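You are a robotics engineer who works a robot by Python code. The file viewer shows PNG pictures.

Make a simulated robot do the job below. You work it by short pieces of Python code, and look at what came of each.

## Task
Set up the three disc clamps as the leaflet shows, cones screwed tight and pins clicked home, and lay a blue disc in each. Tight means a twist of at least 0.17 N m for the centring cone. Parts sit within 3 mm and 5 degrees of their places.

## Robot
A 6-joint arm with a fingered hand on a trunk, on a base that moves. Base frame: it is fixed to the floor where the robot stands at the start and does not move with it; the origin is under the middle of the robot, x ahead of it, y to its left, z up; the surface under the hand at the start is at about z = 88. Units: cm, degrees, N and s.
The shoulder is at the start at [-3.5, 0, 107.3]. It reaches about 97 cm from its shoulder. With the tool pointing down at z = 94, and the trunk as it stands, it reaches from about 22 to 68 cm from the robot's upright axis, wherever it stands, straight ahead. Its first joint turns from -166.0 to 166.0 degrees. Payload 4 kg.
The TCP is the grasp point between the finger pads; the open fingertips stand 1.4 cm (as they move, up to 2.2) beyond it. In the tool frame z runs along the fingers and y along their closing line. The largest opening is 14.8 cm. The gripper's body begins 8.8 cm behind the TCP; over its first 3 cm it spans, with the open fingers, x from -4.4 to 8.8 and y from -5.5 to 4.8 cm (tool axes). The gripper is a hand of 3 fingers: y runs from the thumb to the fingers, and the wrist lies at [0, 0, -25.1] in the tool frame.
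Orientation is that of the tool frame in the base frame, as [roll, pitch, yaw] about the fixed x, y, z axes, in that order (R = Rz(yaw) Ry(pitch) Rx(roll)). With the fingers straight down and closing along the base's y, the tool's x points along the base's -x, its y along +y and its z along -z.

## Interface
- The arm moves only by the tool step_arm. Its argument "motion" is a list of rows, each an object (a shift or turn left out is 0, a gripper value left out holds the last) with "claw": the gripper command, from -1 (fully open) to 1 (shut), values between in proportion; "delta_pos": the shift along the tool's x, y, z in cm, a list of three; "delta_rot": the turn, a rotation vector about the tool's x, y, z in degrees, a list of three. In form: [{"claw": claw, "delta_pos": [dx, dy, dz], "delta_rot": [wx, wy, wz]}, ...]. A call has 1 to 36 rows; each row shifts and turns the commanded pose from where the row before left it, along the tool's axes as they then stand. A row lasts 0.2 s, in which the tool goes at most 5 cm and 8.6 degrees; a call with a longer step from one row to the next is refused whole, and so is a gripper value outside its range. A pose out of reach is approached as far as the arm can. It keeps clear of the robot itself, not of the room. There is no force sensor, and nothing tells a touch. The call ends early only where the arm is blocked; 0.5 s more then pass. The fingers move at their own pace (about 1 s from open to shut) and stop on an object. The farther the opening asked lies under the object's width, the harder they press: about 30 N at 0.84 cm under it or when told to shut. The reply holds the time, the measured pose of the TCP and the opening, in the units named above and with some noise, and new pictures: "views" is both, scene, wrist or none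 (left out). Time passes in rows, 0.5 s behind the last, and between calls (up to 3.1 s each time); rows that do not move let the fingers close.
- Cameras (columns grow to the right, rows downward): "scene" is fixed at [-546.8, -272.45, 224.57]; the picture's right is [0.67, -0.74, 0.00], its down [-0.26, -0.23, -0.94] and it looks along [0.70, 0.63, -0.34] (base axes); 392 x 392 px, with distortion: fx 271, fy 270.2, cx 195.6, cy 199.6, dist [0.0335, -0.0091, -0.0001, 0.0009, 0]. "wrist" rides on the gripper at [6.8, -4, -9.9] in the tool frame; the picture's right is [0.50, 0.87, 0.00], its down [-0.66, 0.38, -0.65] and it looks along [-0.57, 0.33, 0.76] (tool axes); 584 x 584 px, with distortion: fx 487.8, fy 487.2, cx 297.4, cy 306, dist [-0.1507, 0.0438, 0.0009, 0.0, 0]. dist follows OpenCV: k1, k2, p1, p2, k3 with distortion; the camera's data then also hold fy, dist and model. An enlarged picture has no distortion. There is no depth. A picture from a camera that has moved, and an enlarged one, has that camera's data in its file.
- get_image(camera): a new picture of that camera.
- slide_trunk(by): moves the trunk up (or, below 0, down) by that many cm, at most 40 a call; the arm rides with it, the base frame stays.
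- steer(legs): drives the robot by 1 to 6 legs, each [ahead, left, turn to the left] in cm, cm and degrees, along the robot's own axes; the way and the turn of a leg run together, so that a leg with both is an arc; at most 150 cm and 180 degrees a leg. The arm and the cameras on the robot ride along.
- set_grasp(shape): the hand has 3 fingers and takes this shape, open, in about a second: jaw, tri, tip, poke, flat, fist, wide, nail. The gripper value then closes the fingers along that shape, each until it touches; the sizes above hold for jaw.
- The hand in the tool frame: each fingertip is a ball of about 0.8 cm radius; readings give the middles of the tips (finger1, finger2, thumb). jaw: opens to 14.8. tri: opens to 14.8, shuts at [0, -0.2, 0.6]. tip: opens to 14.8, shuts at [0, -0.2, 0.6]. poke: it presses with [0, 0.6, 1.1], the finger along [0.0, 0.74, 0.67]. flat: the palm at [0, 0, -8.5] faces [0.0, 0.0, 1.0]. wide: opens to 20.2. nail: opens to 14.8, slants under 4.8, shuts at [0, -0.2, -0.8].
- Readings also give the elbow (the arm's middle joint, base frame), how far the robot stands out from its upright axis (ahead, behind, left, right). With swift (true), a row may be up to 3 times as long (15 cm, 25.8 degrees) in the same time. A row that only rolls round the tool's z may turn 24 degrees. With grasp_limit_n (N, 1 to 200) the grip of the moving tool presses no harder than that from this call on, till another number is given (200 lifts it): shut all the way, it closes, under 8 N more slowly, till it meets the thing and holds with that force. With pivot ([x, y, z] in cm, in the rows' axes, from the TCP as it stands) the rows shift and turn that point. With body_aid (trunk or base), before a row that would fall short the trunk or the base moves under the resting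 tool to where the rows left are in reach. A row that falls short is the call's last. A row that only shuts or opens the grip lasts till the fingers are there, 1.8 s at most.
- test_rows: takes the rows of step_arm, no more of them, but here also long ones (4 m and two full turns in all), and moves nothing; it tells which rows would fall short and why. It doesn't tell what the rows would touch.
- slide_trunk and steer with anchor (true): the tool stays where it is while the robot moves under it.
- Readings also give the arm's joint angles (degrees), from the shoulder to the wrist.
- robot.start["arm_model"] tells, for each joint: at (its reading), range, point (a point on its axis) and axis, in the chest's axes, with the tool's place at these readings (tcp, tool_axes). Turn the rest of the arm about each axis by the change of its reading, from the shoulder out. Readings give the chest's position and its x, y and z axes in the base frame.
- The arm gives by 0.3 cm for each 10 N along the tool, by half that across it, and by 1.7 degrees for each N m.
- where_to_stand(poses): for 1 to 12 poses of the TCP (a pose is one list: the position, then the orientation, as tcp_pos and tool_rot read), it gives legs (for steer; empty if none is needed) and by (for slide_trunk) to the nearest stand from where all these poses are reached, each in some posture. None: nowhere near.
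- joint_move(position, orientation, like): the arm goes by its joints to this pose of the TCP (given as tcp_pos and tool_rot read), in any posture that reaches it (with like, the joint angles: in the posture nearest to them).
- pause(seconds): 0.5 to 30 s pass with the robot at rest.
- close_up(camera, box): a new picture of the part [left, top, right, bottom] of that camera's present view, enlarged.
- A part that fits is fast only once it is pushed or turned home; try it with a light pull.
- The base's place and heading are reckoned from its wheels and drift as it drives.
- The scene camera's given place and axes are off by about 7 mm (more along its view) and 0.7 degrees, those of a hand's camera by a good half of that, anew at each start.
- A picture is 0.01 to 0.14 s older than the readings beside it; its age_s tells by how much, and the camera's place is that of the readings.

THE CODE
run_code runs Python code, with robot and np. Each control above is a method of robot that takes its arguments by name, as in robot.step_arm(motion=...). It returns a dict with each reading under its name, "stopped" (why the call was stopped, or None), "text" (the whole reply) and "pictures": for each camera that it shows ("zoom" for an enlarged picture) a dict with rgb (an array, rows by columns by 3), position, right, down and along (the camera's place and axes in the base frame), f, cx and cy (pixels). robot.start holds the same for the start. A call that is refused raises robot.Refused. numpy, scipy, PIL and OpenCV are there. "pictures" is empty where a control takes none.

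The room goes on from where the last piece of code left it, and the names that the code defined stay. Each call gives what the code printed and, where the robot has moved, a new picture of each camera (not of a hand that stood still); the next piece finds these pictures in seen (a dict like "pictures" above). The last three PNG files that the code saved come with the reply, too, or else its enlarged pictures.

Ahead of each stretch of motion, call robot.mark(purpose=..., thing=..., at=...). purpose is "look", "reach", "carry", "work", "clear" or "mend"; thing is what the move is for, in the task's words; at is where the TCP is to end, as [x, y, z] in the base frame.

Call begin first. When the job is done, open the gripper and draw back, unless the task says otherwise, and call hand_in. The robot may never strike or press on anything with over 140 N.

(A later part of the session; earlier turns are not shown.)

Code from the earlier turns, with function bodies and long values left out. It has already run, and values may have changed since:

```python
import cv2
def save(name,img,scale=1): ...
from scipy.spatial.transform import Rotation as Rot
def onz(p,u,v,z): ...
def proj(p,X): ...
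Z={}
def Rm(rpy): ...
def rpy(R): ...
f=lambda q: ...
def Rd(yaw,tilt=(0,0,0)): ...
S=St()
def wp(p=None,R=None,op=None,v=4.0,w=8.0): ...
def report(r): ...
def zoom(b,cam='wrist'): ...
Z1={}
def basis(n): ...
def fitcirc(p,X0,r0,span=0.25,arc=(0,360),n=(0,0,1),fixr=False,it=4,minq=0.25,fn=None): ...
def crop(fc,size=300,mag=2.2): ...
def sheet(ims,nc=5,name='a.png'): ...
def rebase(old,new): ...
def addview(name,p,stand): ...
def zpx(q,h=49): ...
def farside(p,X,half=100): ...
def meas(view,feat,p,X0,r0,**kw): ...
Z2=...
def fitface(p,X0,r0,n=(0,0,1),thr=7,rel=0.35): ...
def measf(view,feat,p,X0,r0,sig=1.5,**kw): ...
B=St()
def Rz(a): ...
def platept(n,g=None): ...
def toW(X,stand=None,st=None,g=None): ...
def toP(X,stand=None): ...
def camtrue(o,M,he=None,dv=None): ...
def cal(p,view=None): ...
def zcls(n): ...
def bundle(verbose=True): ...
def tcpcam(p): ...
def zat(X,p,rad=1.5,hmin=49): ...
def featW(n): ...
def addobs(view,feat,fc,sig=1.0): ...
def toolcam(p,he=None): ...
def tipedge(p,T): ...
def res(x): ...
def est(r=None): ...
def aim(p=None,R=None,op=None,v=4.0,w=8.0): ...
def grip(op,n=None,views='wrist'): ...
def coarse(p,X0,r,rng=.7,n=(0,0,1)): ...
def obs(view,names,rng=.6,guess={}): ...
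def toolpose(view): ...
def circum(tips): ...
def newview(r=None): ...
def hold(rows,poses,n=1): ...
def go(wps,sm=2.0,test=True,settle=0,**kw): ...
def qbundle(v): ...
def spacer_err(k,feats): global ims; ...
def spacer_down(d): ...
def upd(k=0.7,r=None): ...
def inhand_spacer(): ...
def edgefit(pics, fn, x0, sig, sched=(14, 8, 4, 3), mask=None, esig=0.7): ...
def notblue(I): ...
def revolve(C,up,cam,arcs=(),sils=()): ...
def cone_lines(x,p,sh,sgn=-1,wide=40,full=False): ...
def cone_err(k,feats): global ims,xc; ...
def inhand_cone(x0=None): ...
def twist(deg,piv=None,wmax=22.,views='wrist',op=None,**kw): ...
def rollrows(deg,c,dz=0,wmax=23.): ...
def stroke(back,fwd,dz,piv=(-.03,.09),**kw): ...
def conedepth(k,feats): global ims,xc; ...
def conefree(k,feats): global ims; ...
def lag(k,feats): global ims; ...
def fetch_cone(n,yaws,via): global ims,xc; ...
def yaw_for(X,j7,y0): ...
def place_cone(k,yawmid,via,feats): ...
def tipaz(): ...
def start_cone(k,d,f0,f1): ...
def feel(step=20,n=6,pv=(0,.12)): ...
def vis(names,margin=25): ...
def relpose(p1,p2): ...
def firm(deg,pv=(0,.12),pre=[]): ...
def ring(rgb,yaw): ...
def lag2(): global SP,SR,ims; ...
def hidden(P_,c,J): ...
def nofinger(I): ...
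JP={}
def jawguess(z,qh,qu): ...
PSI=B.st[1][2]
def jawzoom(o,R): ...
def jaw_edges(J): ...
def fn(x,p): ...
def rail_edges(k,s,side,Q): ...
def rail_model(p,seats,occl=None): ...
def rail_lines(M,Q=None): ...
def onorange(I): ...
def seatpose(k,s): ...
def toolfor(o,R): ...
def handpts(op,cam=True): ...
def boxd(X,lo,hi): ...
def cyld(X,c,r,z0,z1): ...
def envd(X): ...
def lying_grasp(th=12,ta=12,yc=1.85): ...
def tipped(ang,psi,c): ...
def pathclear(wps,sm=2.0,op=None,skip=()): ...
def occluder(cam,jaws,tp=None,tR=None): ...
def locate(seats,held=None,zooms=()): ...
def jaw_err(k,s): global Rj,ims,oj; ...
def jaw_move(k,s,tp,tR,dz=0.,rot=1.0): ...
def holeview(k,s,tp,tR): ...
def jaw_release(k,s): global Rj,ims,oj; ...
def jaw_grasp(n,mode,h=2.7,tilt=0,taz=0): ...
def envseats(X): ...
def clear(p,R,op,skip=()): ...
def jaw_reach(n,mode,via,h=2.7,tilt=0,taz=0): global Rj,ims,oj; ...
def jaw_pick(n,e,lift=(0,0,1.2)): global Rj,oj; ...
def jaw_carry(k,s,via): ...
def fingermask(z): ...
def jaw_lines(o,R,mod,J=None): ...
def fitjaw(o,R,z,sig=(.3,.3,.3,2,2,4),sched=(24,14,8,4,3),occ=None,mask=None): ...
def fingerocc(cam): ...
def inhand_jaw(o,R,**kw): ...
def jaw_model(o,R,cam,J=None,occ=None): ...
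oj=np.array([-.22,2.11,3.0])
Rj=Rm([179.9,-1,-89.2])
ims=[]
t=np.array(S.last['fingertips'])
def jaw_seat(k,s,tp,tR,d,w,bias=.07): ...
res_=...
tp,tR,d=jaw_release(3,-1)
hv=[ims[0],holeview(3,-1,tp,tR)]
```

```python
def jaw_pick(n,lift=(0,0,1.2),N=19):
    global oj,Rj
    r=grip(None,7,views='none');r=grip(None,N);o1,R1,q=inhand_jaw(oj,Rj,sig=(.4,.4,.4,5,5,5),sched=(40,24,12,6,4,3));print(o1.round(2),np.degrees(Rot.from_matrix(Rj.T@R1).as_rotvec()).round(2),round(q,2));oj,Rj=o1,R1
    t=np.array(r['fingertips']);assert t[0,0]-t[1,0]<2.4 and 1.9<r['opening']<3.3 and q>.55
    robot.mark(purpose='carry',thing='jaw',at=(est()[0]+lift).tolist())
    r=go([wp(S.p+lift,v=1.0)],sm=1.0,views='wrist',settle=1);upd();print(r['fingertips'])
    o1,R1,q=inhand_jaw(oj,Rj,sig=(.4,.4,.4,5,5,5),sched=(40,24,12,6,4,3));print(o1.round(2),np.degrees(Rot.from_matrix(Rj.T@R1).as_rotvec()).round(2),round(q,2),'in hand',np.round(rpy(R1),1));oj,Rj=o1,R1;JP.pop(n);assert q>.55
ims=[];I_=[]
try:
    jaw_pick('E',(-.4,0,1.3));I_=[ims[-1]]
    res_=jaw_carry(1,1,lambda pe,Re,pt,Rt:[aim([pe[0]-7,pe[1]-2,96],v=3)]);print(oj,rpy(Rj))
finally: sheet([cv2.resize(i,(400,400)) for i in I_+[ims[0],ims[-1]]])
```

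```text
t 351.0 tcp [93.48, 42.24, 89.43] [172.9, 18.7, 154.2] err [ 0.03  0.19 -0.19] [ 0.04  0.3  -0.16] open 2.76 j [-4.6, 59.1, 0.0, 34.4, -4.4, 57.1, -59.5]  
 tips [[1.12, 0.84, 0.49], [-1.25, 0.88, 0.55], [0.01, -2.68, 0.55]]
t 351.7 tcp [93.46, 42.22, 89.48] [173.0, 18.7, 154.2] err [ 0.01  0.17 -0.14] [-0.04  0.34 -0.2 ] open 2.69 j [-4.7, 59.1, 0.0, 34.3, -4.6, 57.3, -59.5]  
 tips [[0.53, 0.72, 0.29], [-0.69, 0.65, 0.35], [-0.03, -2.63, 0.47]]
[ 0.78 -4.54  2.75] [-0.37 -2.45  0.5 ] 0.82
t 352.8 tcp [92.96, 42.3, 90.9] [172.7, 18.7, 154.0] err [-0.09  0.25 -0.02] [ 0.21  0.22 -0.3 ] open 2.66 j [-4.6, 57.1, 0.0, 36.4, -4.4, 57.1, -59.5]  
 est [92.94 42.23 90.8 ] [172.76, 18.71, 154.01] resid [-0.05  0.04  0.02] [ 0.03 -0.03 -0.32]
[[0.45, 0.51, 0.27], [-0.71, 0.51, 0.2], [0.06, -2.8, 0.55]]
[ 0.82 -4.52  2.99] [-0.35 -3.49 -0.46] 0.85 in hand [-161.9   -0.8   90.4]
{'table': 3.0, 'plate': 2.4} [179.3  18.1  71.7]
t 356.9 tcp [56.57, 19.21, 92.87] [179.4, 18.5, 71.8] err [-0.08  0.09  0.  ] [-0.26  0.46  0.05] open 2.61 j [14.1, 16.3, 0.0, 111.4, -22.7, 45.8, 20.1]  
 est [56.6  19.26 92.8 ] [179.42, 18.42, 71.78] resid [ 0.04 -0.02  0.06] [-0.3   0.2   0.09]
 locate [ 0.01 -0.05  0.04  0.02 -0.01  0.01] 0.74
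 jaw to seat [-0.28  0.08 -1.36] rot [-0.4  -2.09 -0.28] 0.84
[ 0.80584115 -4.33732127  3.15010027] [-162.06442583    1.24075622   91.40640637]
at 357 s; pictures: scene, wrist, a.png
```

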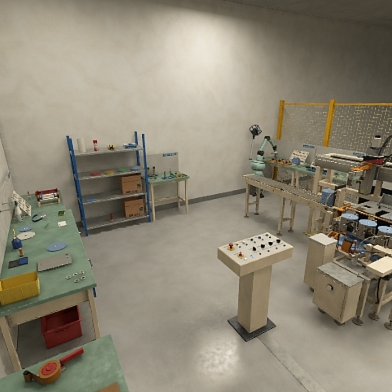

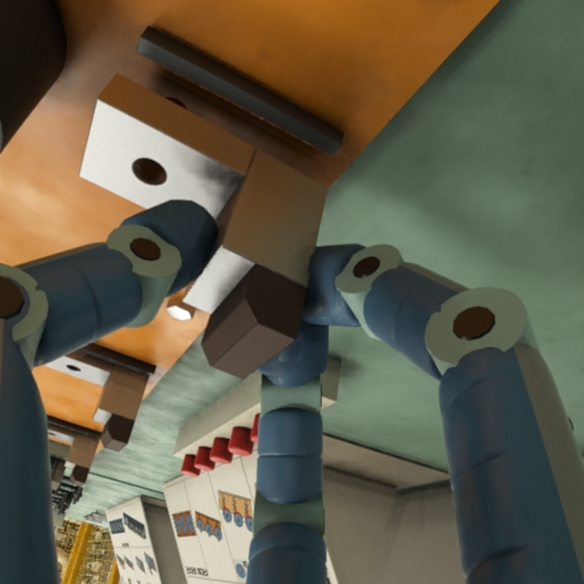

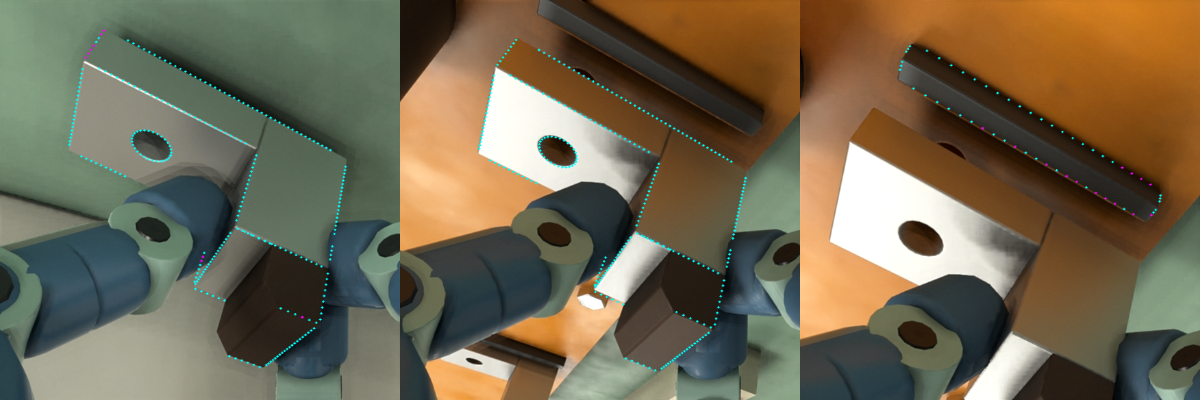

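```python
try:
    res_=jaw_seat(1,1,*res_,bias=.07)
    tp,tR,d=jaw_release(1,1);hv=[ims[0],holeview(1,1,tp,tR)]
finally: sheet([cv2.resize(i,(400,400)) for i in(ims[0],ims[-1])])
assert abs(d[0])<.15
S.zmin=-1;S.Ep=np.array([-.03,.1,0]);S.Er=np.radians([.1,.25,0])
e,q=jaw_reach('F',1,lambda Rg:[aim(toW([5,35,12]),Rd(120,(-6,2,0)),op=5.4)],h=2.6)
sheet([cv2.resize(i,(400,400)) for i in hv+ims])
```

```text
t 358.3 tcp [56.58, 19.38, 91.33] [-178.6, 17.8, 72.4] err [-0.    0.16 -0.02] [-0.06  0.2  -0.24] open 2.62 j [14.3, 18.6, 0.0, 110.4, -21.6, 46.0, 18.9]  
 est [56.63 19.34 91.29] [-178.69, 17.8, 72.39] resid [ 0.11 -0.03  0.02] [-0.14 -0.18 -0.19]
 locate [-0.12 -0.04  0.09  0.02  0.03  0.16] 0.89
 jaw to seat [-0.14  0.05 -0.01] rot [ 0.64 -0.22  0.4 ] 0.87
t 359.0 tcp [56.46, 19.43, 91.43] [-178.6, 17.9, 72.4] err [-0.07  0.2   0.08] [-0.15  0.23 -0.25] open 2.62 j [14.2, 18.4, 0.0, 110.6, -21.6, 46.0, 19.0]  
 est [56.52 19.47 91.41] [-178.67, 17.82, 72.38] resid [0.05 0.08 0.14] [-0.12 -0.12 -0.16]
 locate [-0.05 -0.16 -0.03  0.07  0.    0.11] 0.87
 jaw to seat [-0.03 -0.01 -0.09] rot [ 0.45 -0.19  0.5 ] 0.85
t 360.4 tcp [56.47, 19.44, 91.47] [-178.6, 17.8, 72.4] err [-0.06  0.21  0.12] [-0.06  0.2  -0.24] open 5.28 j [14.2, 18.4, 0.0, 110.5, -21.5, 46.1, 18.9]  
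 tips [[3.02, 1.71, 0.59], [-2.88, 1.7, 0.58], [-0.04, -3.49, 0.65]]
 locate [-0.05 -0.17 -0.04  0.04 -0.01  0.19] 0.87
 jaw to seat [0.03 0.04 0.03] rot [ 0.33 -0.03  0.61] 0.88
t 361.4 tcp [56.59, 19.54, 96.38] [-178.7, 17.8, 72.4] err [0.06 0.31 0.03] [-0.09  0.11 -0.21] open 5.29 j [14.5, 13.8, 0.0, 108.1, -19.4, 52.6, 15.4]  
{'seat1+1': 2.5, 'jawF': 0.8, 'table': 1.5}
t 365.6 tcp [51.01, 49.92, 89.23] [-180.0, 0.0, -179.3] err [0.01 0.03 0.06] [ 0.1   0.25 -0.1 ] open 5.29 j [-19.6, 11.1, 0.0, 126.3, -5.9, 33.6, -66.9]  
 est [50.97 50.01 89.2 ] [-179.96, 0.01, -179.27] resid [-0.01  0.02  0.04] [-0.04 -0.01 -0.07]
[-0.    2.26  2.98] [0.11 2.24 3.14] [0.32 0.05 0.12] 0.81
want [0.   2.28 2.95]
at 366 s; pictures: scene, wrist, a.png
```

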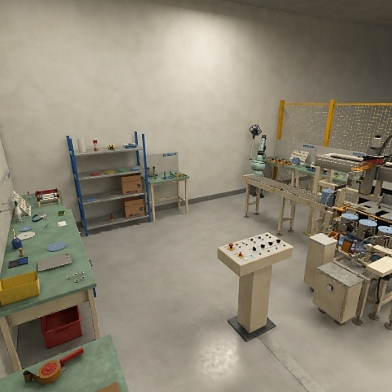

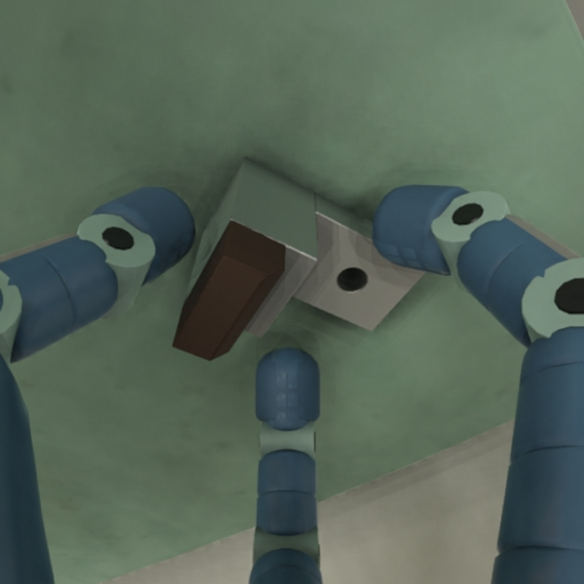

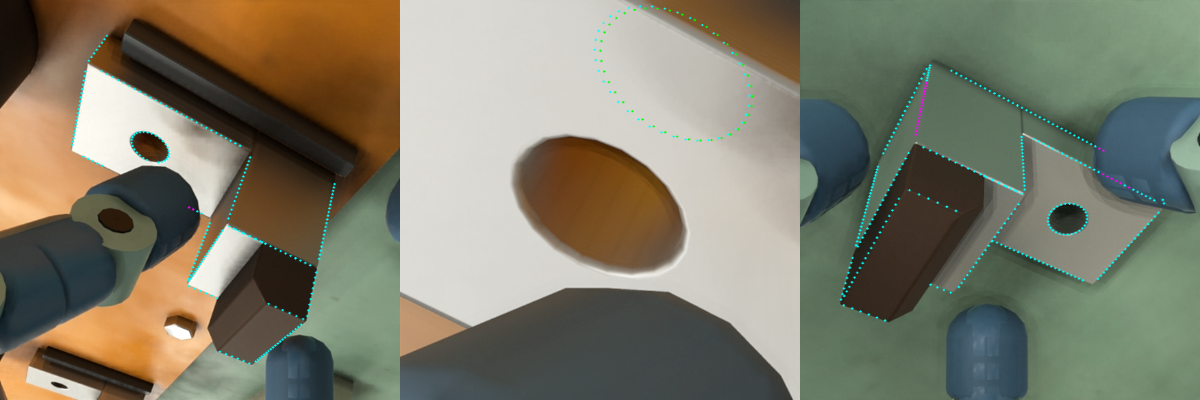

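```python
ims=[];I_=[]
try:
    jaw_pick('F',N=17);I_=[ims[-1]]
    res_=jaw_carry(1,-1,lambda pe,Re,pt,Rt:[aim([pe[0]-1,pe[1]-4,96.5],Rd(160),v=3)]);print(oj,rpy(Rj))
finally: sheet([cv2.resize(i,(400,400)) for i in I_+[ims[0],ims[-1]]])
```

```text
t 367.7 tcp [51.01, 49.92, 89.27] [-180.0, 0.0, -179.3] err [0.01 0.03 0.1 ] [ 0.1   0.25 -0.1 ] open 2.49 j [-19.6, 11.1, 0.0, 126.3, -5.9, 33.6, -66.9]  
 tips [[1.24, 0.67, 0.63], [-0.72, 0.57, 0.66], [0.04, -3.14, 0.63]]
t 368.4 tcp [51.0, 49.9, 89.23] [-180.0, 0.0, -179.3] err [-0.    0.01  0.06] [ 0.1   0.25 -0.1 ] open 2.36 j [-19.6, 11.1, 0.0, 126.3, -5.9, 33.5, -66.9]  
 tips [[0.67, 0.52, 0.37], [-0.48, 0.51, 0.42], [0.02, -2.92, 0.56]]
[0.2  2.25 2.96] [0.87 1.64 2.01] 0.78
t 369.5 tcp [51.04, 49.98, 90.41] [-180.0, 0.1, -179.3] err [0.04 0.09 0.04] [ 0.1   0.15 -0.1 ] open 2.38 j [-19.5, 9.5, 0.0, 125.9, -5.6, 35.5, -67.3]  
 est [51.01 49.94 90.49] [-179.98, 0.08, -179.32] resid [ 0.05 -0.07  0.1 ] [-0.01 -0.08 -0.1 ]
[[0.67, 0.52, 0.37], [-0.48, 0.51, 0.42], [0.08, -2.75, 0.6]]
[0.22 2.25 2.96] [-0.19 -0.12 -0.08] 0.8 in hand [-179.    -1.6  -92.1]
{'plate': 2.9} [-178.4   -1.    69.1]
t 373.8 tcp [39.18, 24.89, 92.48] [-178.4, -1.1, 69.5] err [ 0.04  0.17 -0.03] [0.21 0.16 0.34] open 2.33 j [30.0, -4.1, 0.0, 142.0, 9.6, 35.8, -17.6]  
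 est [39.19 24.87 92.58] [-178.34, -1.1, 69.53] resid [ 0.05  0.08 -0.03] [ 0.14 -0.01  0.41]
 locate [-0.06 -0.1  -0.17  0.06 -0.08 -0.01] 0.95
 jaw to seat [ 0.02 -0.05 -1.25] rot [-1.05 -0.55 -1.07] 0.65
[0.10947135 2.23658549 3.07860058] [-179.79372632   -1.15493386  -90.61688905]
at 374 s; pictures: scene, wrist, a.png
```

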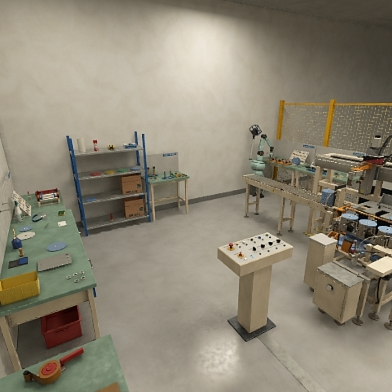

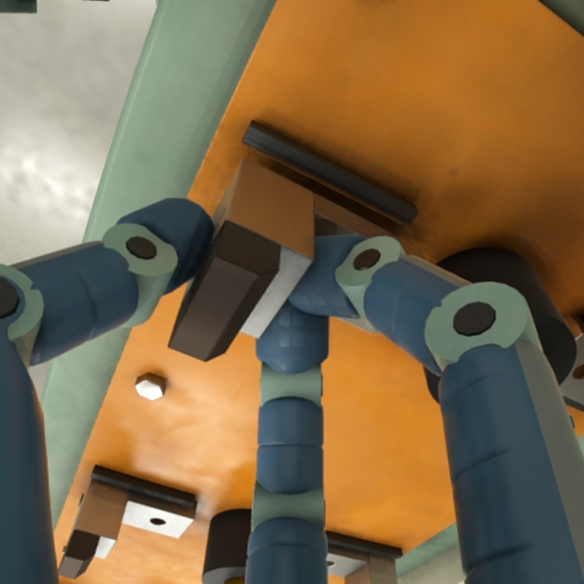

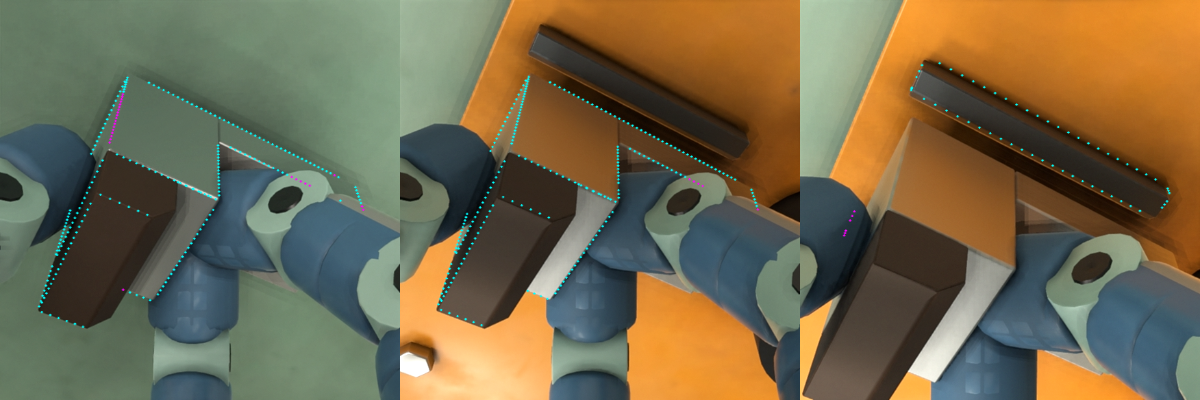

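```python
oj=(oj+[.22,2.25,2.96])/2;Rj=Rm([-179.4,-1.4,-91.3])
try:
    res_=jaw_seat(1,-1,*res_,bias=-.07)
    tp,tR,d=jaw_release(1,-1)
finally: sheet([cv2.resize(i,(400,400)) for i in(ims[0],ims[-1],holeview(1,-1,tp,tR))])
```

```text
t 374.9 tcp [39.2, 24.84, 91.26] [-178.6, -0.3, 69.5] err [0.03 0.11 0.07] [ 0.12  0.32 -0.06] open 2.39 j [29.2, -2.4, 0.0, 143.0, 9.0, 32.6, -16.5]  
 est [39.17 24.86 91.22] [-178.62, -0.36, 69.52] resid [-0.04  0.   -0.05] [ 0.04  0.05 -0.1 ]
 locate [-0.03 -0.12  0.12 -0.03  0.    0.04] 0.94
 jaw to seat [ 0.04 -0.13  0.12] rot [-0.33 -0.82 -1.41] 0.7
t 376.3 tcp [39.2, 24.83, 91.26] [-178.7, -0.5, 69.5] err [0.03 0.1  0.07] [ 0.27  0.15 -0.06] open 5.36 j [29.2, -2.4, 0.0, 143.0, 9.1, 32.6, -16.6]  
 tips [[2.95, 1.71, 0.61], [-2.92, 1.82, 0.51], [-0.07, -3.34, 0.64]]
 locate [-0.07 -0.11  0.05 -0.12 -0.    0.05] 0.99
 jaw to seat [-0.04 -0.16  0.18] rot [ 0.02  0.05 -1.24] 0.68
at 376 s; pictures: scene, wrist, a.png
```

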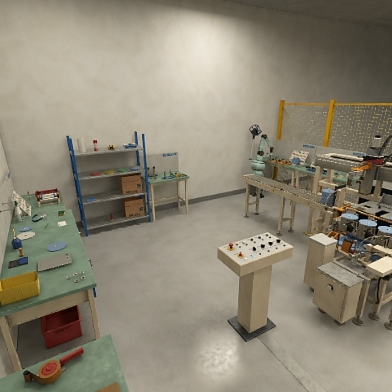

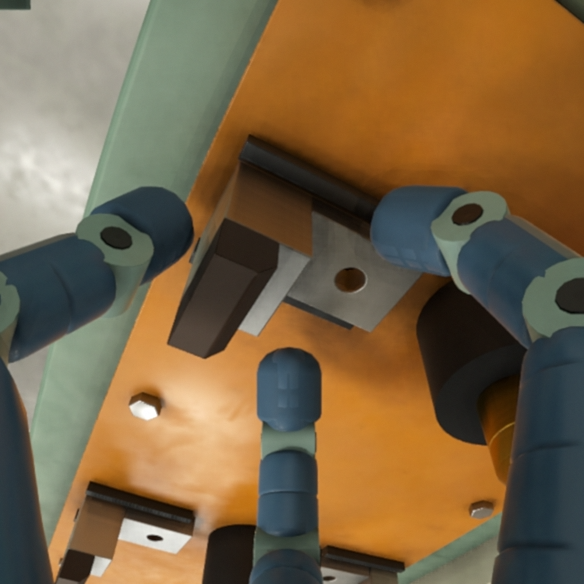

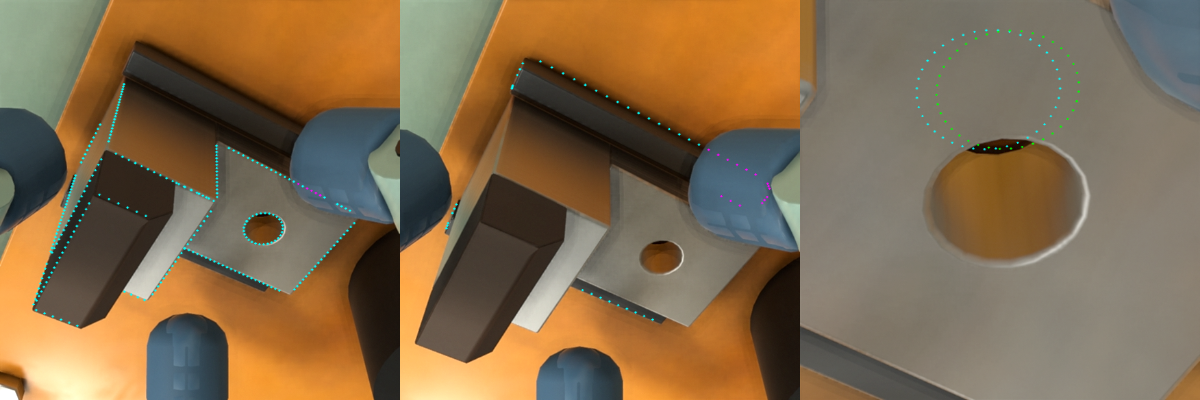

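```python
def inplate(p,stand):
    q=dict(p);q['position']=toP(p['position'],stand);Q=Rz(B.st[stand][2])
    for k in('right','down','along'): q[k]=p[k]@Q
    return q
pp_=[inplate(cal(Z['f'],'W0'),0),inplate(cal(Z2['pins'],'W2'),1),inplate(cal(Z1['pins'],'W1'),0)]
g=[onz(pp_[0],*f(q_),2.6) for q_ in[(158,215),(296,328),(425,432),(545,527),(655,617),(757,703)]];print(np.round(g,2))
for p,ids in zip(pp_,(range(6),range(6),range(4))): p['ids']=ids
def head_lines(C,up,cam,R_,H_,full=True,wide=70,ch=.12):
    return revolve(np.array(C,float),np.array(up,float),cam,arcs=[(R_,0,-wide,wide,16),(R_-ch*.4,H_-ch*.4,115,245,20)],sils=[(R_,0,R_,H_,.1,.8,6)] if full else [])
def fn(x,p): return sum([head_lines([x[2*i],x[2*i+1],x[12]],[0,0,1],p['position'],x[13],x[14]) for i in p['ids']],[])
x,q,o=edgefit(pp_,fn,np.r_[np.array(g)[:,:2].ravel(),.9,.92,1.7],[.3]*12+[.3,.05,.3],sched=(14,9,5,3,2));print(x.round(3),q)
PIN={i:np.array([x[2*i],x[2*i+1],x[12]]) for i in range(6)};PR,PH=x[13],x[14];sheet([cv2.resize(i,(450,450)) for i in o])
```

```text
[[ 18.16 -14.12   2.6 ]
 [ 18.19 -10.18   2.6 ]
 [ 18.17  -6.22   2.6 ]
 [ 18.11  -2.28   2.6 ]
 [ 18.13   1.67   2.6 ]
 [ 18.21   5.68   2.6 ]]
[ 18.515 -14.014  18.517 -10.011  18.515  -6.006  18.514  -2.002  18.502   2.     18.503   6.      0.826   0.873   1.665] 0.9166666666666666
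at 376 s; pictures: a.png
```

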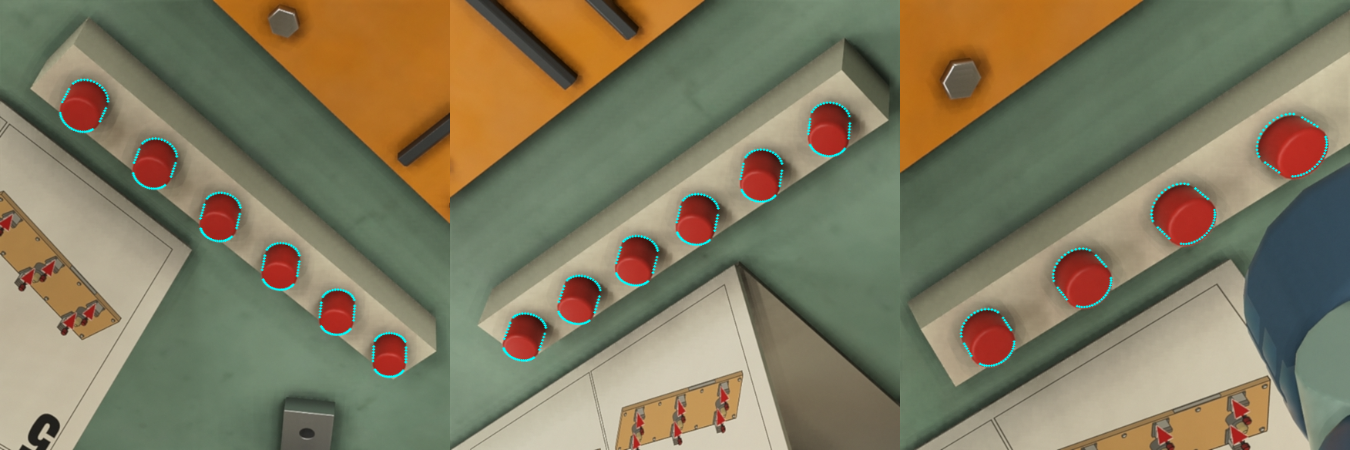

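```python
PR=.885;PH=1.68
def fithead(x0,z,wide=60,full=True,sched=(25,14,8,4,3),sig=(.3,.3,.3,.03,.03)):
    return edgefit(z,lambda x,p:head_lines(x[:3],[x[3],x[4],-1],p['position'],PR,PH,full,wide),x0,sig,sched=sched)
def pin_reach(i,via,rise=5.0):
    global ims
    if rise: r=go([wp(S.p+[0,0,rise],v=3)],sm=1.0,views='none')
    X=toW(PIN[i])+[0,0,1.5];R=Rd(PSI+118)
    W_=via+[aim(X+[0,0,6],R,op=2.4),aim(X,R,v=1.5)];c=pathclear(W_,skip=('pins',));print(c);assert min(list(c.values())+[9])>.1
    robot.mark(purpose='reach',thing='pin',at=X.tolist())
    r=go(W_,views='wrist',settle=1);pe,Re=upd()
    z=toolcam(zoom([225,205,345,325]));x,q,o=fithead(np.r_[Re.T@(toW(PIN[i])-pe),0,0],z,sig=(.3,.3,.3,.003,.003));ims=[o[0]];print('head',x.round(2),round(q,2));return x,q
S.zmin=-1;S.Ep=np.array([0,.1,0]);S.Er=np.radians([.1,.25,0])
x,q=pin_reach(5,[aim(toW([3,14,13]),Rd(85),op=2.4)]);sheet(ims)
```

```text
t 377.3 tcp [38.95, 24.9, 96.28] [-178.7, -0.3, 69.5] err [-0.22  0.17  0.09] [ 0.09  0.22 -0.06] open 5.38 j [30.1, -9.7, 0.0, 139.8, 7.3, 43.0, -15.1]  
{'seat1-1': 2.1, 'cones': 1.9, 'table': 2.9}
t 380.3 tcp [59.53, 2.17, 90.57] [180.0, 0.2, 99.2] err [0.08 0.02 0.06] [-0.1   0.22 -0.05] open 2.45 j [39.0, 33.7, 0.0, 84.9, 7.4, 54.0, -52.6]  
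 est [59.54  2.22 90.46] [-179.96, 0.13, 99.17] resid [ 0.09 -0.02 -0.06] [-0.13  0.01 -0.08]
head [ 0.05 -0.07  1.57  0.   -0.  ] 0.67
at 380 s; pictures: scene, wrist, a.png
```

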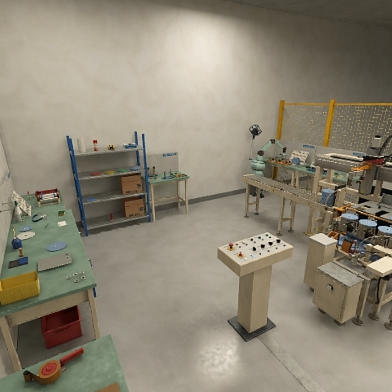

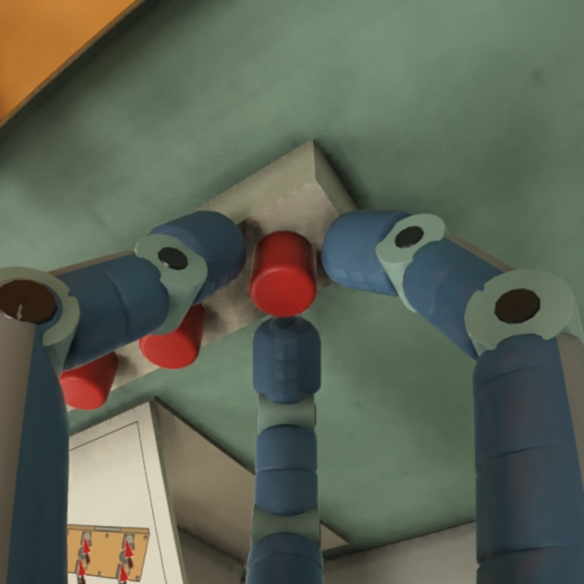

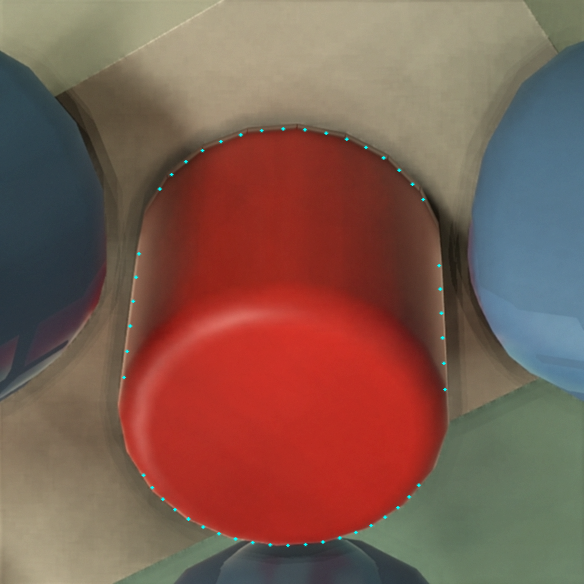

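```python
r=robot.step_arm(motion=[dict(delta_pos=[0,0,.13]),dict(claw=1.0)],grasp_limit_n=7,views='none');S.p=S.p+S.R@[0,0,.13];S.claw=1.0;report(r);print(r['fingertips'])
r=grip(None,11,views='none')
robot.mark(purpose='carry',thing='pin',at=(est()[0]+[0,0,3.6]).tolist())
r=go([wp(S.p+[0,0,3.6],v=1.2)],sm=1.5,views='wrist',settle=1);upd();print(r['fingertips'])
zp=toolcam(zoom([205,165,365,325]));save('a.png',zp['rgb'],1.3)
```

```text
t 381.4 tcp [59.52, 2.17, 90.52] [180.0, 0.2, 99.2] err [0.07 0.02 0.14] [-0.1   0.22 -0.05] open 1.25 j [39.0, 33.7, 0.0, 84.9, 7.4, 53.9, -52.6]  
[[1.27, 0.74, 0.61], [-1.21, 0.67, 0.62], [0.04, -1.59, 0.6]]
t 382.1 tcp [59.44, 2.14, 90.39] [180.0, 0.2, 99.2] err [-0.01 -0.01  0.01] [-0.1   0.22 -0.05] open 1.21 j [39.0, 33.8, 0.0, 85.0, 7.4, 53.9, -52.6]  
 tips [[1.22, 0.79, 0.56], [-1.21, 0.67, 0.62], [-0.01, -1.33, 0.57]]
t 383.4 tcp [59.47, 2.05, 93.97] [180.0, 0.3, 99.2] err [ 0.02 -0.1  -0.01] [-0.2   0.2  -0.05] open 1.21 j [39.5, 30.9, 0.0, 83.5, 7.1, 58.2, -52.4]  
 est [59.42  2.14 93.97] [-179.97, 0.19, 99.16] resid [-0.1  -0.09  0.03] [-0.16 -0.   -0.07]
[[1.22, 0.79, 0.56], [-1.21, 0.67, 0.62], [0.02, -1.51, 0.58]]
at 383 s; pictures: scene, wrist, a.png
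```

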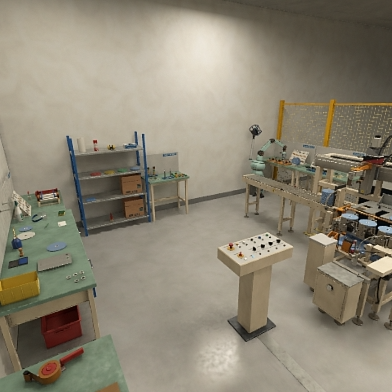

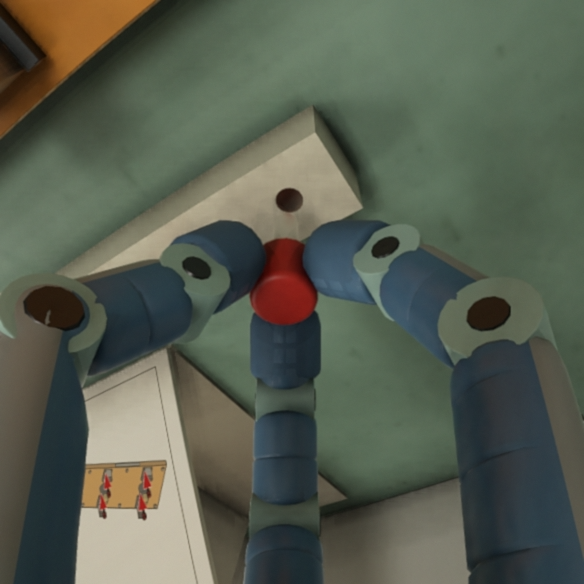

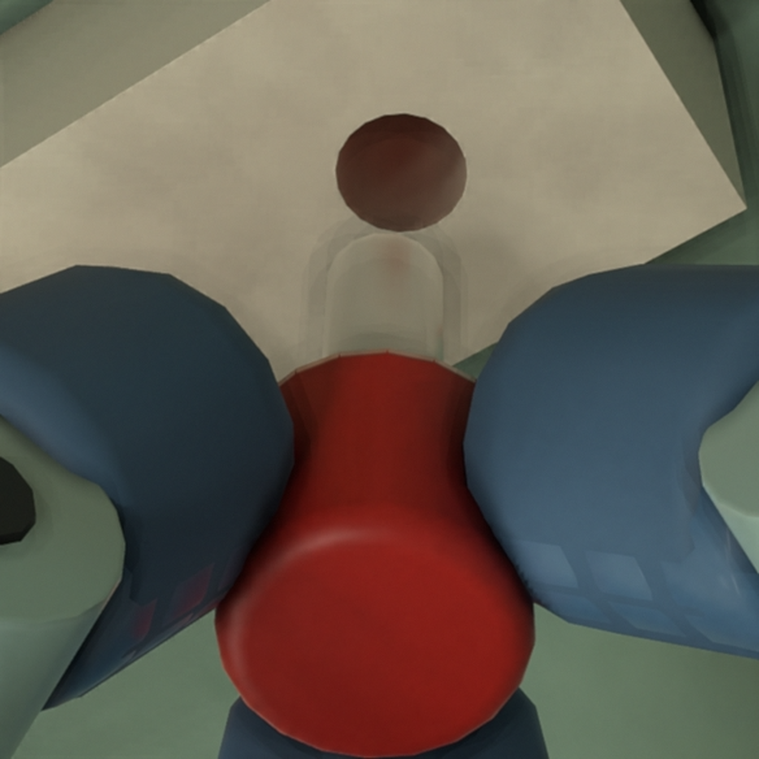

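```python
PS=dict(r=.4,L=2.4)
def pin_lines(x,p,r=None,L=None,wide=40):
    r=r or PS['r'];L=L or PS['L'];up=np.array([x[3],x[4],-1.]);C=np.array(x[:3]);cam=p['position']
    return revolve(C,up,cam,arcs=[(PR,0,-wide,wide,14),(PR-.048,PH-.048,112,248,24),(PR,PH-.2,88,106,4),(PR,PH-.2,-106,-88,4),(r-.02,-L+.02,-65,65,16)],sils=[(r,-L,r,0,.08,.35,8)])
zp=toolcam(zoom([210,180,360,330]))
x,q,o=edgefit(zp,lambda x,p:pin_lines(x,p,x[5],x[6]),[0,0,1.35,0,0,.4,2.4],[.3,.3,.3,.02,.02,.03,.4],sched=(22,12,7,4,3));print(x.round(3),q);save('a.png',o[0]);xp=x[:5].copy();PS.update(r=x[5],L=x[6])
for zb in(1.2,1.8,2.0,2.2,2.4,2.6,2.8):
    p=featW('h1f')+[0,0,zb+x[2]];print(zb,clear(p,Rd(PSI+90),1.2,('plate',)),clear(p,Rd(PSI+90),1.9,('plate',)))
for op in(.2,.6): print(clear(featW('h1f')+[0,0,2.88+1.3],Rd(PSI+90),op))
```

```text
[-0.051  0.007  1.381  0.002  0.003  0.397  2.318] 0.8648648648648649
1.2 {'cones': -1.1, 'seat1+1': -0.0} {'cones': -1.2, 'seat1+1': 0.1}
1.8 {'cones': -0.8, 'seat1+1': 0.1} {'cones': -0.9, 'seat1+1': 0.1}
2.0 {'cones': -0.6, 'seat1+1': 0.1} {'cones': -0.8, 'seat1+1': 0.1}
2.2 {'cones': -0.5, 'seat1+1': 0.1} {'cones': -0.8, 'seat1+1': 0.1}
2.4 {'cones': -0.5, 'seat1+1': 0.2} {'cones': -0.8, 'seat1+1': 0.1}
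2.6 {'cones': -0.5, 'seat1+1': 0.2} {'cones': -0.7, 'seat1+1': 0.1}
2.8 {'cones': -0.4, 'seat1+1': 0.2} {'cones': -0.6, 'seat1+1': 0.1}
{'plate': 2.8, 'cones': -0.1, 'seat1+1': 0.5}
{'plate': 2.8, 'cones': -0.2, 'seat1+1': 0.4}
at 383 s; pictures: a.png
```

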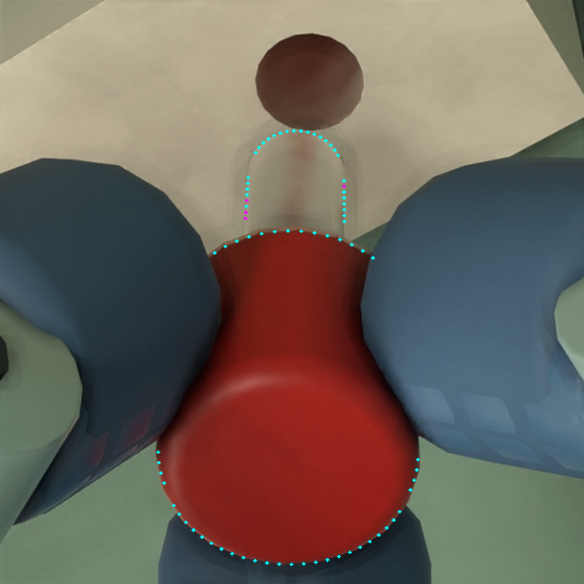

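```python
PR=.893;PH=1.69;PS.update(r=.398,L=2.33)
def inhand_pin(x0):
    assert .9<S.last['opening']<1.7,'lost'
    z=toolcam(zoom([210,180,360,330]));C=[edgefit(z,lambda x,p:pin_lines(x,p),x0,[.3,.3,.3,.03,.03],sched=s) for s in((8,5,4,3),(20,10,6,4,3))];x,q,o=max(C,key=lambda t:t[1]);ims.append(o[0]);return x,q
def pintip(x): up=np.array([x[3],x[4],-1.]);return x[:3]-PS['L']*up/np.linalg.norm(up)
def pinyaw(s): return PSI+(90 if s>0 else 30)
def pin_err(k,s,arc=75):
    global ims,xp
    ims=[];xp,q=inhand_pin(xp);o,R=seatpose(k,s)
    tp,tR,q2=locate([(a,b) for a in(1,2,3) for b in(1,-1)],None,[(o+R@[1,0,0],4.5)]);ims=ims[:1]+ims[-1:]
    H=tR.T@(o+[0,0,1.2]-tp);z=toolcam(zpx(proj(toolcam(S.last['pictures']['wrist']),H)[0],45));n=tR.T@[0,0,1.]
    a,b=basis(n);dc=z['position']-H;a0=np.degrees(np.arctan2(dc@b,dc@a))
    fc=fitcirc(z,H,.48,span=.2,arc=(a0-arc,a0+arc),n=n,fixr=True);ims.append(crop(fc,584,2.5))
    Hw=tp+tR@fc['X'];tip=tp+tR@pintip(xp);d=Hw-tip
    print(' pin',xp.round(3),round(q,2),'hole-seat',(R.T@(Hw-o)).round(2),round(fc['inl'],2),'d',d.round(3),'axis',(tR@np.r_[xp[3:],-1]).round(3));assert q>.55 and fc['inl']>.5
    return d,tp,tR,Hw
def pin_carry(k,s,via=[]):
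    o,R=seatpose(k,s);Rt=Rd(pinyaw(s));X=o+[0,0,1.2]-Rt@pintip(xp);pe,Re=est();zc=toW([0,0,10.6])[2]
    W_=[aim([pe[0],pe[1],zc-1.5],v=3)]+via+[aim([X[0],X[1],zc+.6],Rt,v=3),aim(X+[0,0,.55],Rt,v=1.6)];print(pathclear(W_,op=1.2))
    robot.mark(purpose='carry',thing='pin',at=X.tolist())
    r=go(W_,sm=1.5,views='wrist',settle=1);upd();return pin_err(k,s)
try: d,tp,tR,Hw=pin_carry(1,1)
finally: sheet([cv2.resize(i,(450,450)) for i in ims])
```

```text
{'pins': 2.3, 'cones': 0.3, 'seat1+1': 0.9}
t 386.6 tcp [52.35, 20.72, 93.69] [-180.0, 0.0, 71.2] err [0.07 0.15 0.02] [ 0.03  0.25 -0.09] open 1.2 j [25.3, 9.9, 0.0, 118.4, 6.1, 43.1, -11.0]  
 est [52.38 20.69 93.67] [-179.96, -0.03, 71.15] resid [0.11 0.1  0.02] [ 0.04  0.03 -0.11]
 locate [-0.03  0.02 -0.01 -0.03  0.01  0.32] 0.92
 pin [-0.109  0.028  1.449  0.01  -0.016] 0.94 hole-seat [-0.05  0.04  1.2 ] 0.92 d [-0.217  0.061 -0.524] axis [-0.011  0.014  1.   ]
at 387 s; pictures: scene, wrist, a.png
```

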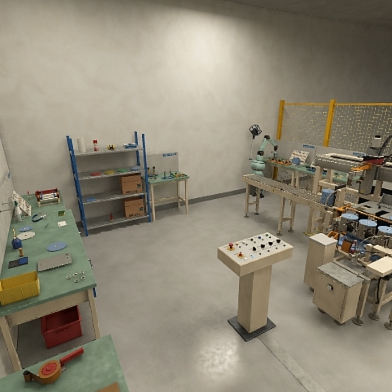

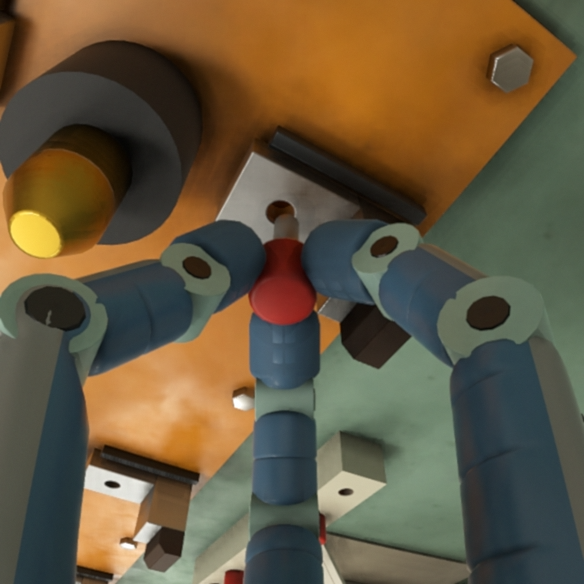

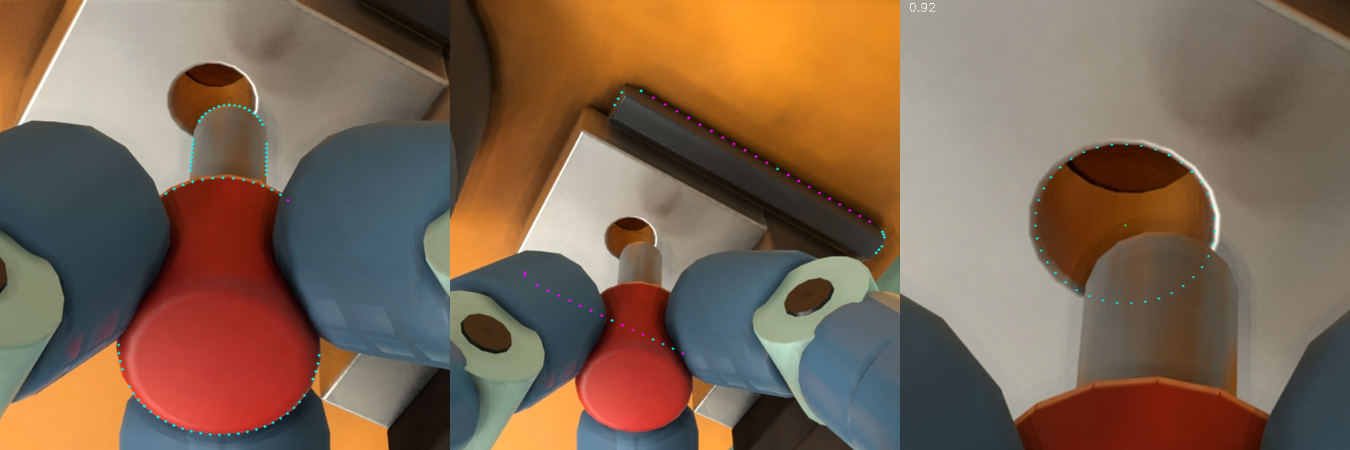

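```python
def onorange(I): return nofinger(I)&(((I[...,0]-I[...,2])/(I.sum(-1)+10)>.17)[:,[0,-1]].any(1))
def pin_err(k,s,arc=80):
    global ims,xp
    ims=[];xp,q=inhand_pin(xp);o,R=seatpose(k,s)
    tp,tR,q2=locate([(a,b) for a in(1,2,3) for b in(1,-1)],None,[(o+R@[1,0,0],4.5)]);ims=ims[:1]+ims[-1:]
    H=tR.T@(o+[0,0,1.2]-tp);z=toolcam(zpx(proj(toolcam(S.last['pictures']['wrist']),H)[0],45));n=tR.T@[0,0,1.]
    a,b=basis(n);dc=z['position']-H;a0=np.degrees(np.arctan2(dc@b,dc@a))
    fc=fitcirc(z,H,.492,span=.15,arc=(a0-arc,a0+arc),n=n,fixr=True);ims.append(crop(fc,584,2.5))
    Hw=tp+tR@fc['X'];tip=tp+tR@pintip(xp);d=Hw-tip
    print(' pin',xp.round(3),round(q,2),'hole-seat',(R.T@(Hw-o)).round(2),round(fc['inl'],2),'d',d.round(3),'axis',(tR@np.r_[xp[3:],-1]).round(3));assert q>.55 and fc['inl']>.45
    return d,tp,tR,Hw
r=go([wp(S.p+d*[.85,.85,1]+[0,0,.22],v=.3)],sm=1.0,views='wrist',settle=1);upd()
try: d,tp,tR,Hw=pin_err(1,1)
finally: sheet([cv2.resize(i,(450,450)) for i in ims])
```

```text
t 387.6 tcp [52.15, 20.82, 93.44] [-180.0, 0.0, 71.2] err [0.06 0.2  0.08] [ 0.03  0.25 -0.09] open 1.2 j [25.4, 9.9, 0.0, 119.0, 6.1, 42.5, -11.2]  
 est [52.13 20.73 93.37] [-179.97, 0.01, 71.19] resid [-0.03  0.02  0.01] [-0.01  0.03 -0.03]
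 locate [ 0.01  0.06  0.04  0.02 -0.02  0.03] 0.96
 pin [-0.031 -0.013  1.346  0.021 -0.022] 0.9 hole-seat [-0.04  0.03  1.2 ] 0.96 d [ 0.052 -0.079 -0.307] axis [-0.014  0.026  1.   ]
at 388 s; pictures: scene, wrist, a.png
```

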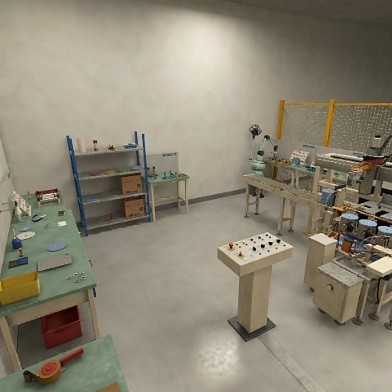

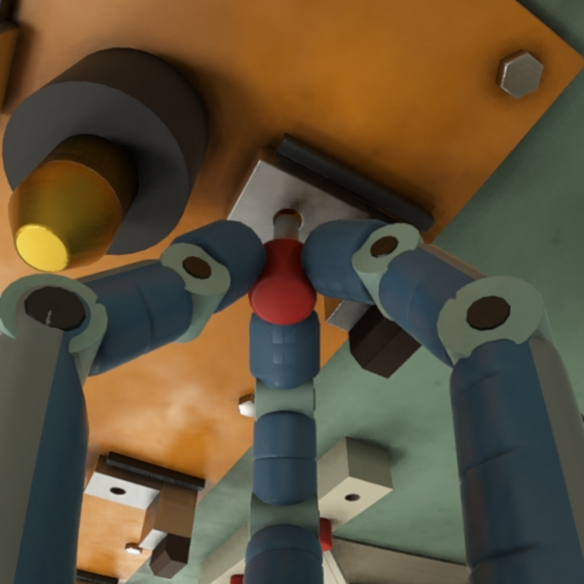

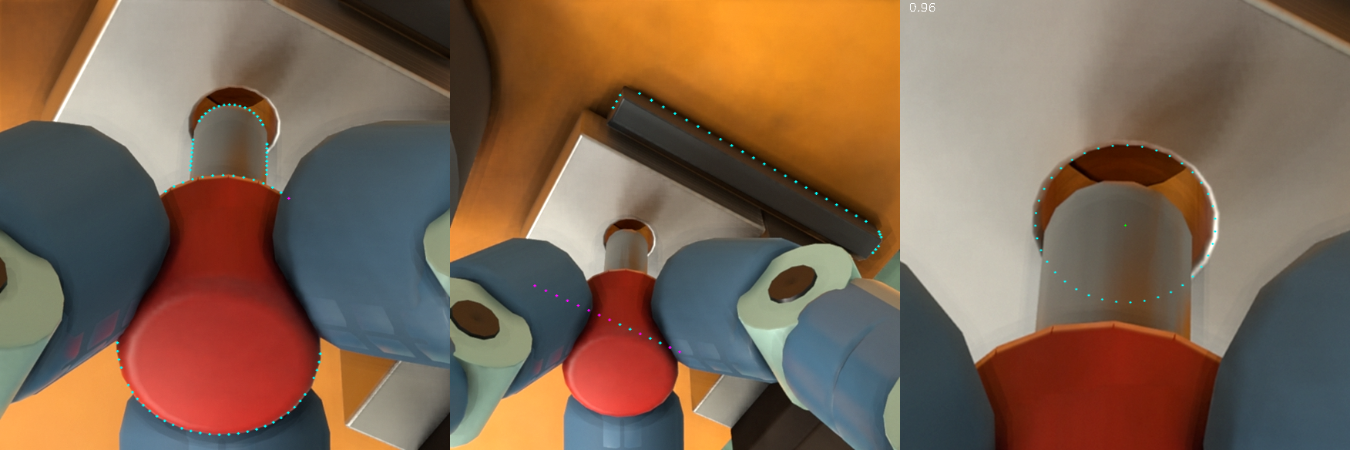

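```python
import inspect
print(S.p, rpy(S.R), S.claw, S.Ep, S.Er)
print({k:(v if not isinstance(v,(dict,str)) else '...') for k,v in S.last.items()})
print(d,tp,Hw,xp)
```

```text
[52.09205805 20.62081322 93.36217198] [179.75143913  -0.05556864  71.29245328] 1.0 [0.04799826 0.0999187  0.00778459] [ 0.000609    0.00466601 -0.00127587]
{'stopped': None, 'text': '...', 'clock': 387.6, 'tcp_pos': [52.15, 20.82, 93.44], 'tool_rot': [-180.0, 0.0, 71.2], 'opening': 1.2, 'shape': '...', 'fingertips': [[1.18, 0.71, 0.56], [-1.18, 0.58, 0.51], [0.02, -1.51, 0.58]], 'joint angles': [25.4, 9.9, 0.0, 119.0, 6.1, 42.5, -11.2], 'elbow': [29.23, 33.36, 141.16], "joints allow a turn about the tool's z of": [180.0, -160.0], 'trunk travel left (down, up)': [-22.6, 9.1], 'robot x, y, heading': [17.68, 37.88, -0.6], 'stands out': [40.6, 30.2, 35.5, 26.0], 'chest position': [11.19, 37.93, 107.71], 'chest axes': [[0.9857, -0.0077, -0.1686], [0.0078, 1.0, 0.0], [0.1686, -0.0013, 0.9857]], 'pictures': '...'}
[ 0.05155276 -0.07941083 -0.30674048] [52.15792591 20.74190372 93.36909294] [52.21793939 20.57679386 89.38701271] [-0.03096641 -0.01268961  1.34636285  0.02072568 -0.02225643]
at 388 s; pictures: none, as the robot has not moved
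```

```python
robot.mark(purpose='carry',thing='pin',at=(S.p+S.Ep+[0.03,-0.06,-0.6]).tolist())
r=go([wp(S.p+[0.03,-0.06,-0.1],v=.5),wp(S.p+[0.03,-0.06,-0.6],v=.4)],sm=1,views='wrist');est_=est();print(est_[0],S.p+S.Ep)
ims=[];x1,q=inhand_pin(xp);print(x1.round(3),q)
ims.append(zoom([200,170,400,370])['rgb'])
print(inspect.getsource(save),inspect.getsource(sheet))
save(sheet(ims)) if False else None
```

```text
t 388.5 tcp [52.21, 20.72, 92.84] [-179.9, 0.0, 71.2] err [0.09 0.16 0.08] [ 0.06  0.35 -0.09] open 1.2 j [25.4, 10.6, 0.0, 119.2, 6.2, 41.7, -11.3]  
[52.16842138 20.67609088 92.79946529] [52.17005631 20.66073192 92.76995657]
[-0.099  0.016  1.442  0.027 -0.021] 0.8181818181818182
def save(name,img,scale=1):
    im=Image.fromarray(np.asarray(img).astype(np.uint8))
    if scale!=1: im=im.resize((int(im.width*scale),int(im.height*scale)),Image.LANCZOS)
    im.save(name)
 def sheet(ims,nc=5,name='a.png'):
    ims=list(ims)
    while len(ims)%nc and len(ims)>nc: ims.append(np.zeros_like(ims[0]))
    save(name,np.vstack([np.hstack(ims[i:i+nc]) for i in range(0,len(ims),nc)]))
at 389 s; pictures: scene, wrist, 633_zoom.png, 634_zoom.png
```

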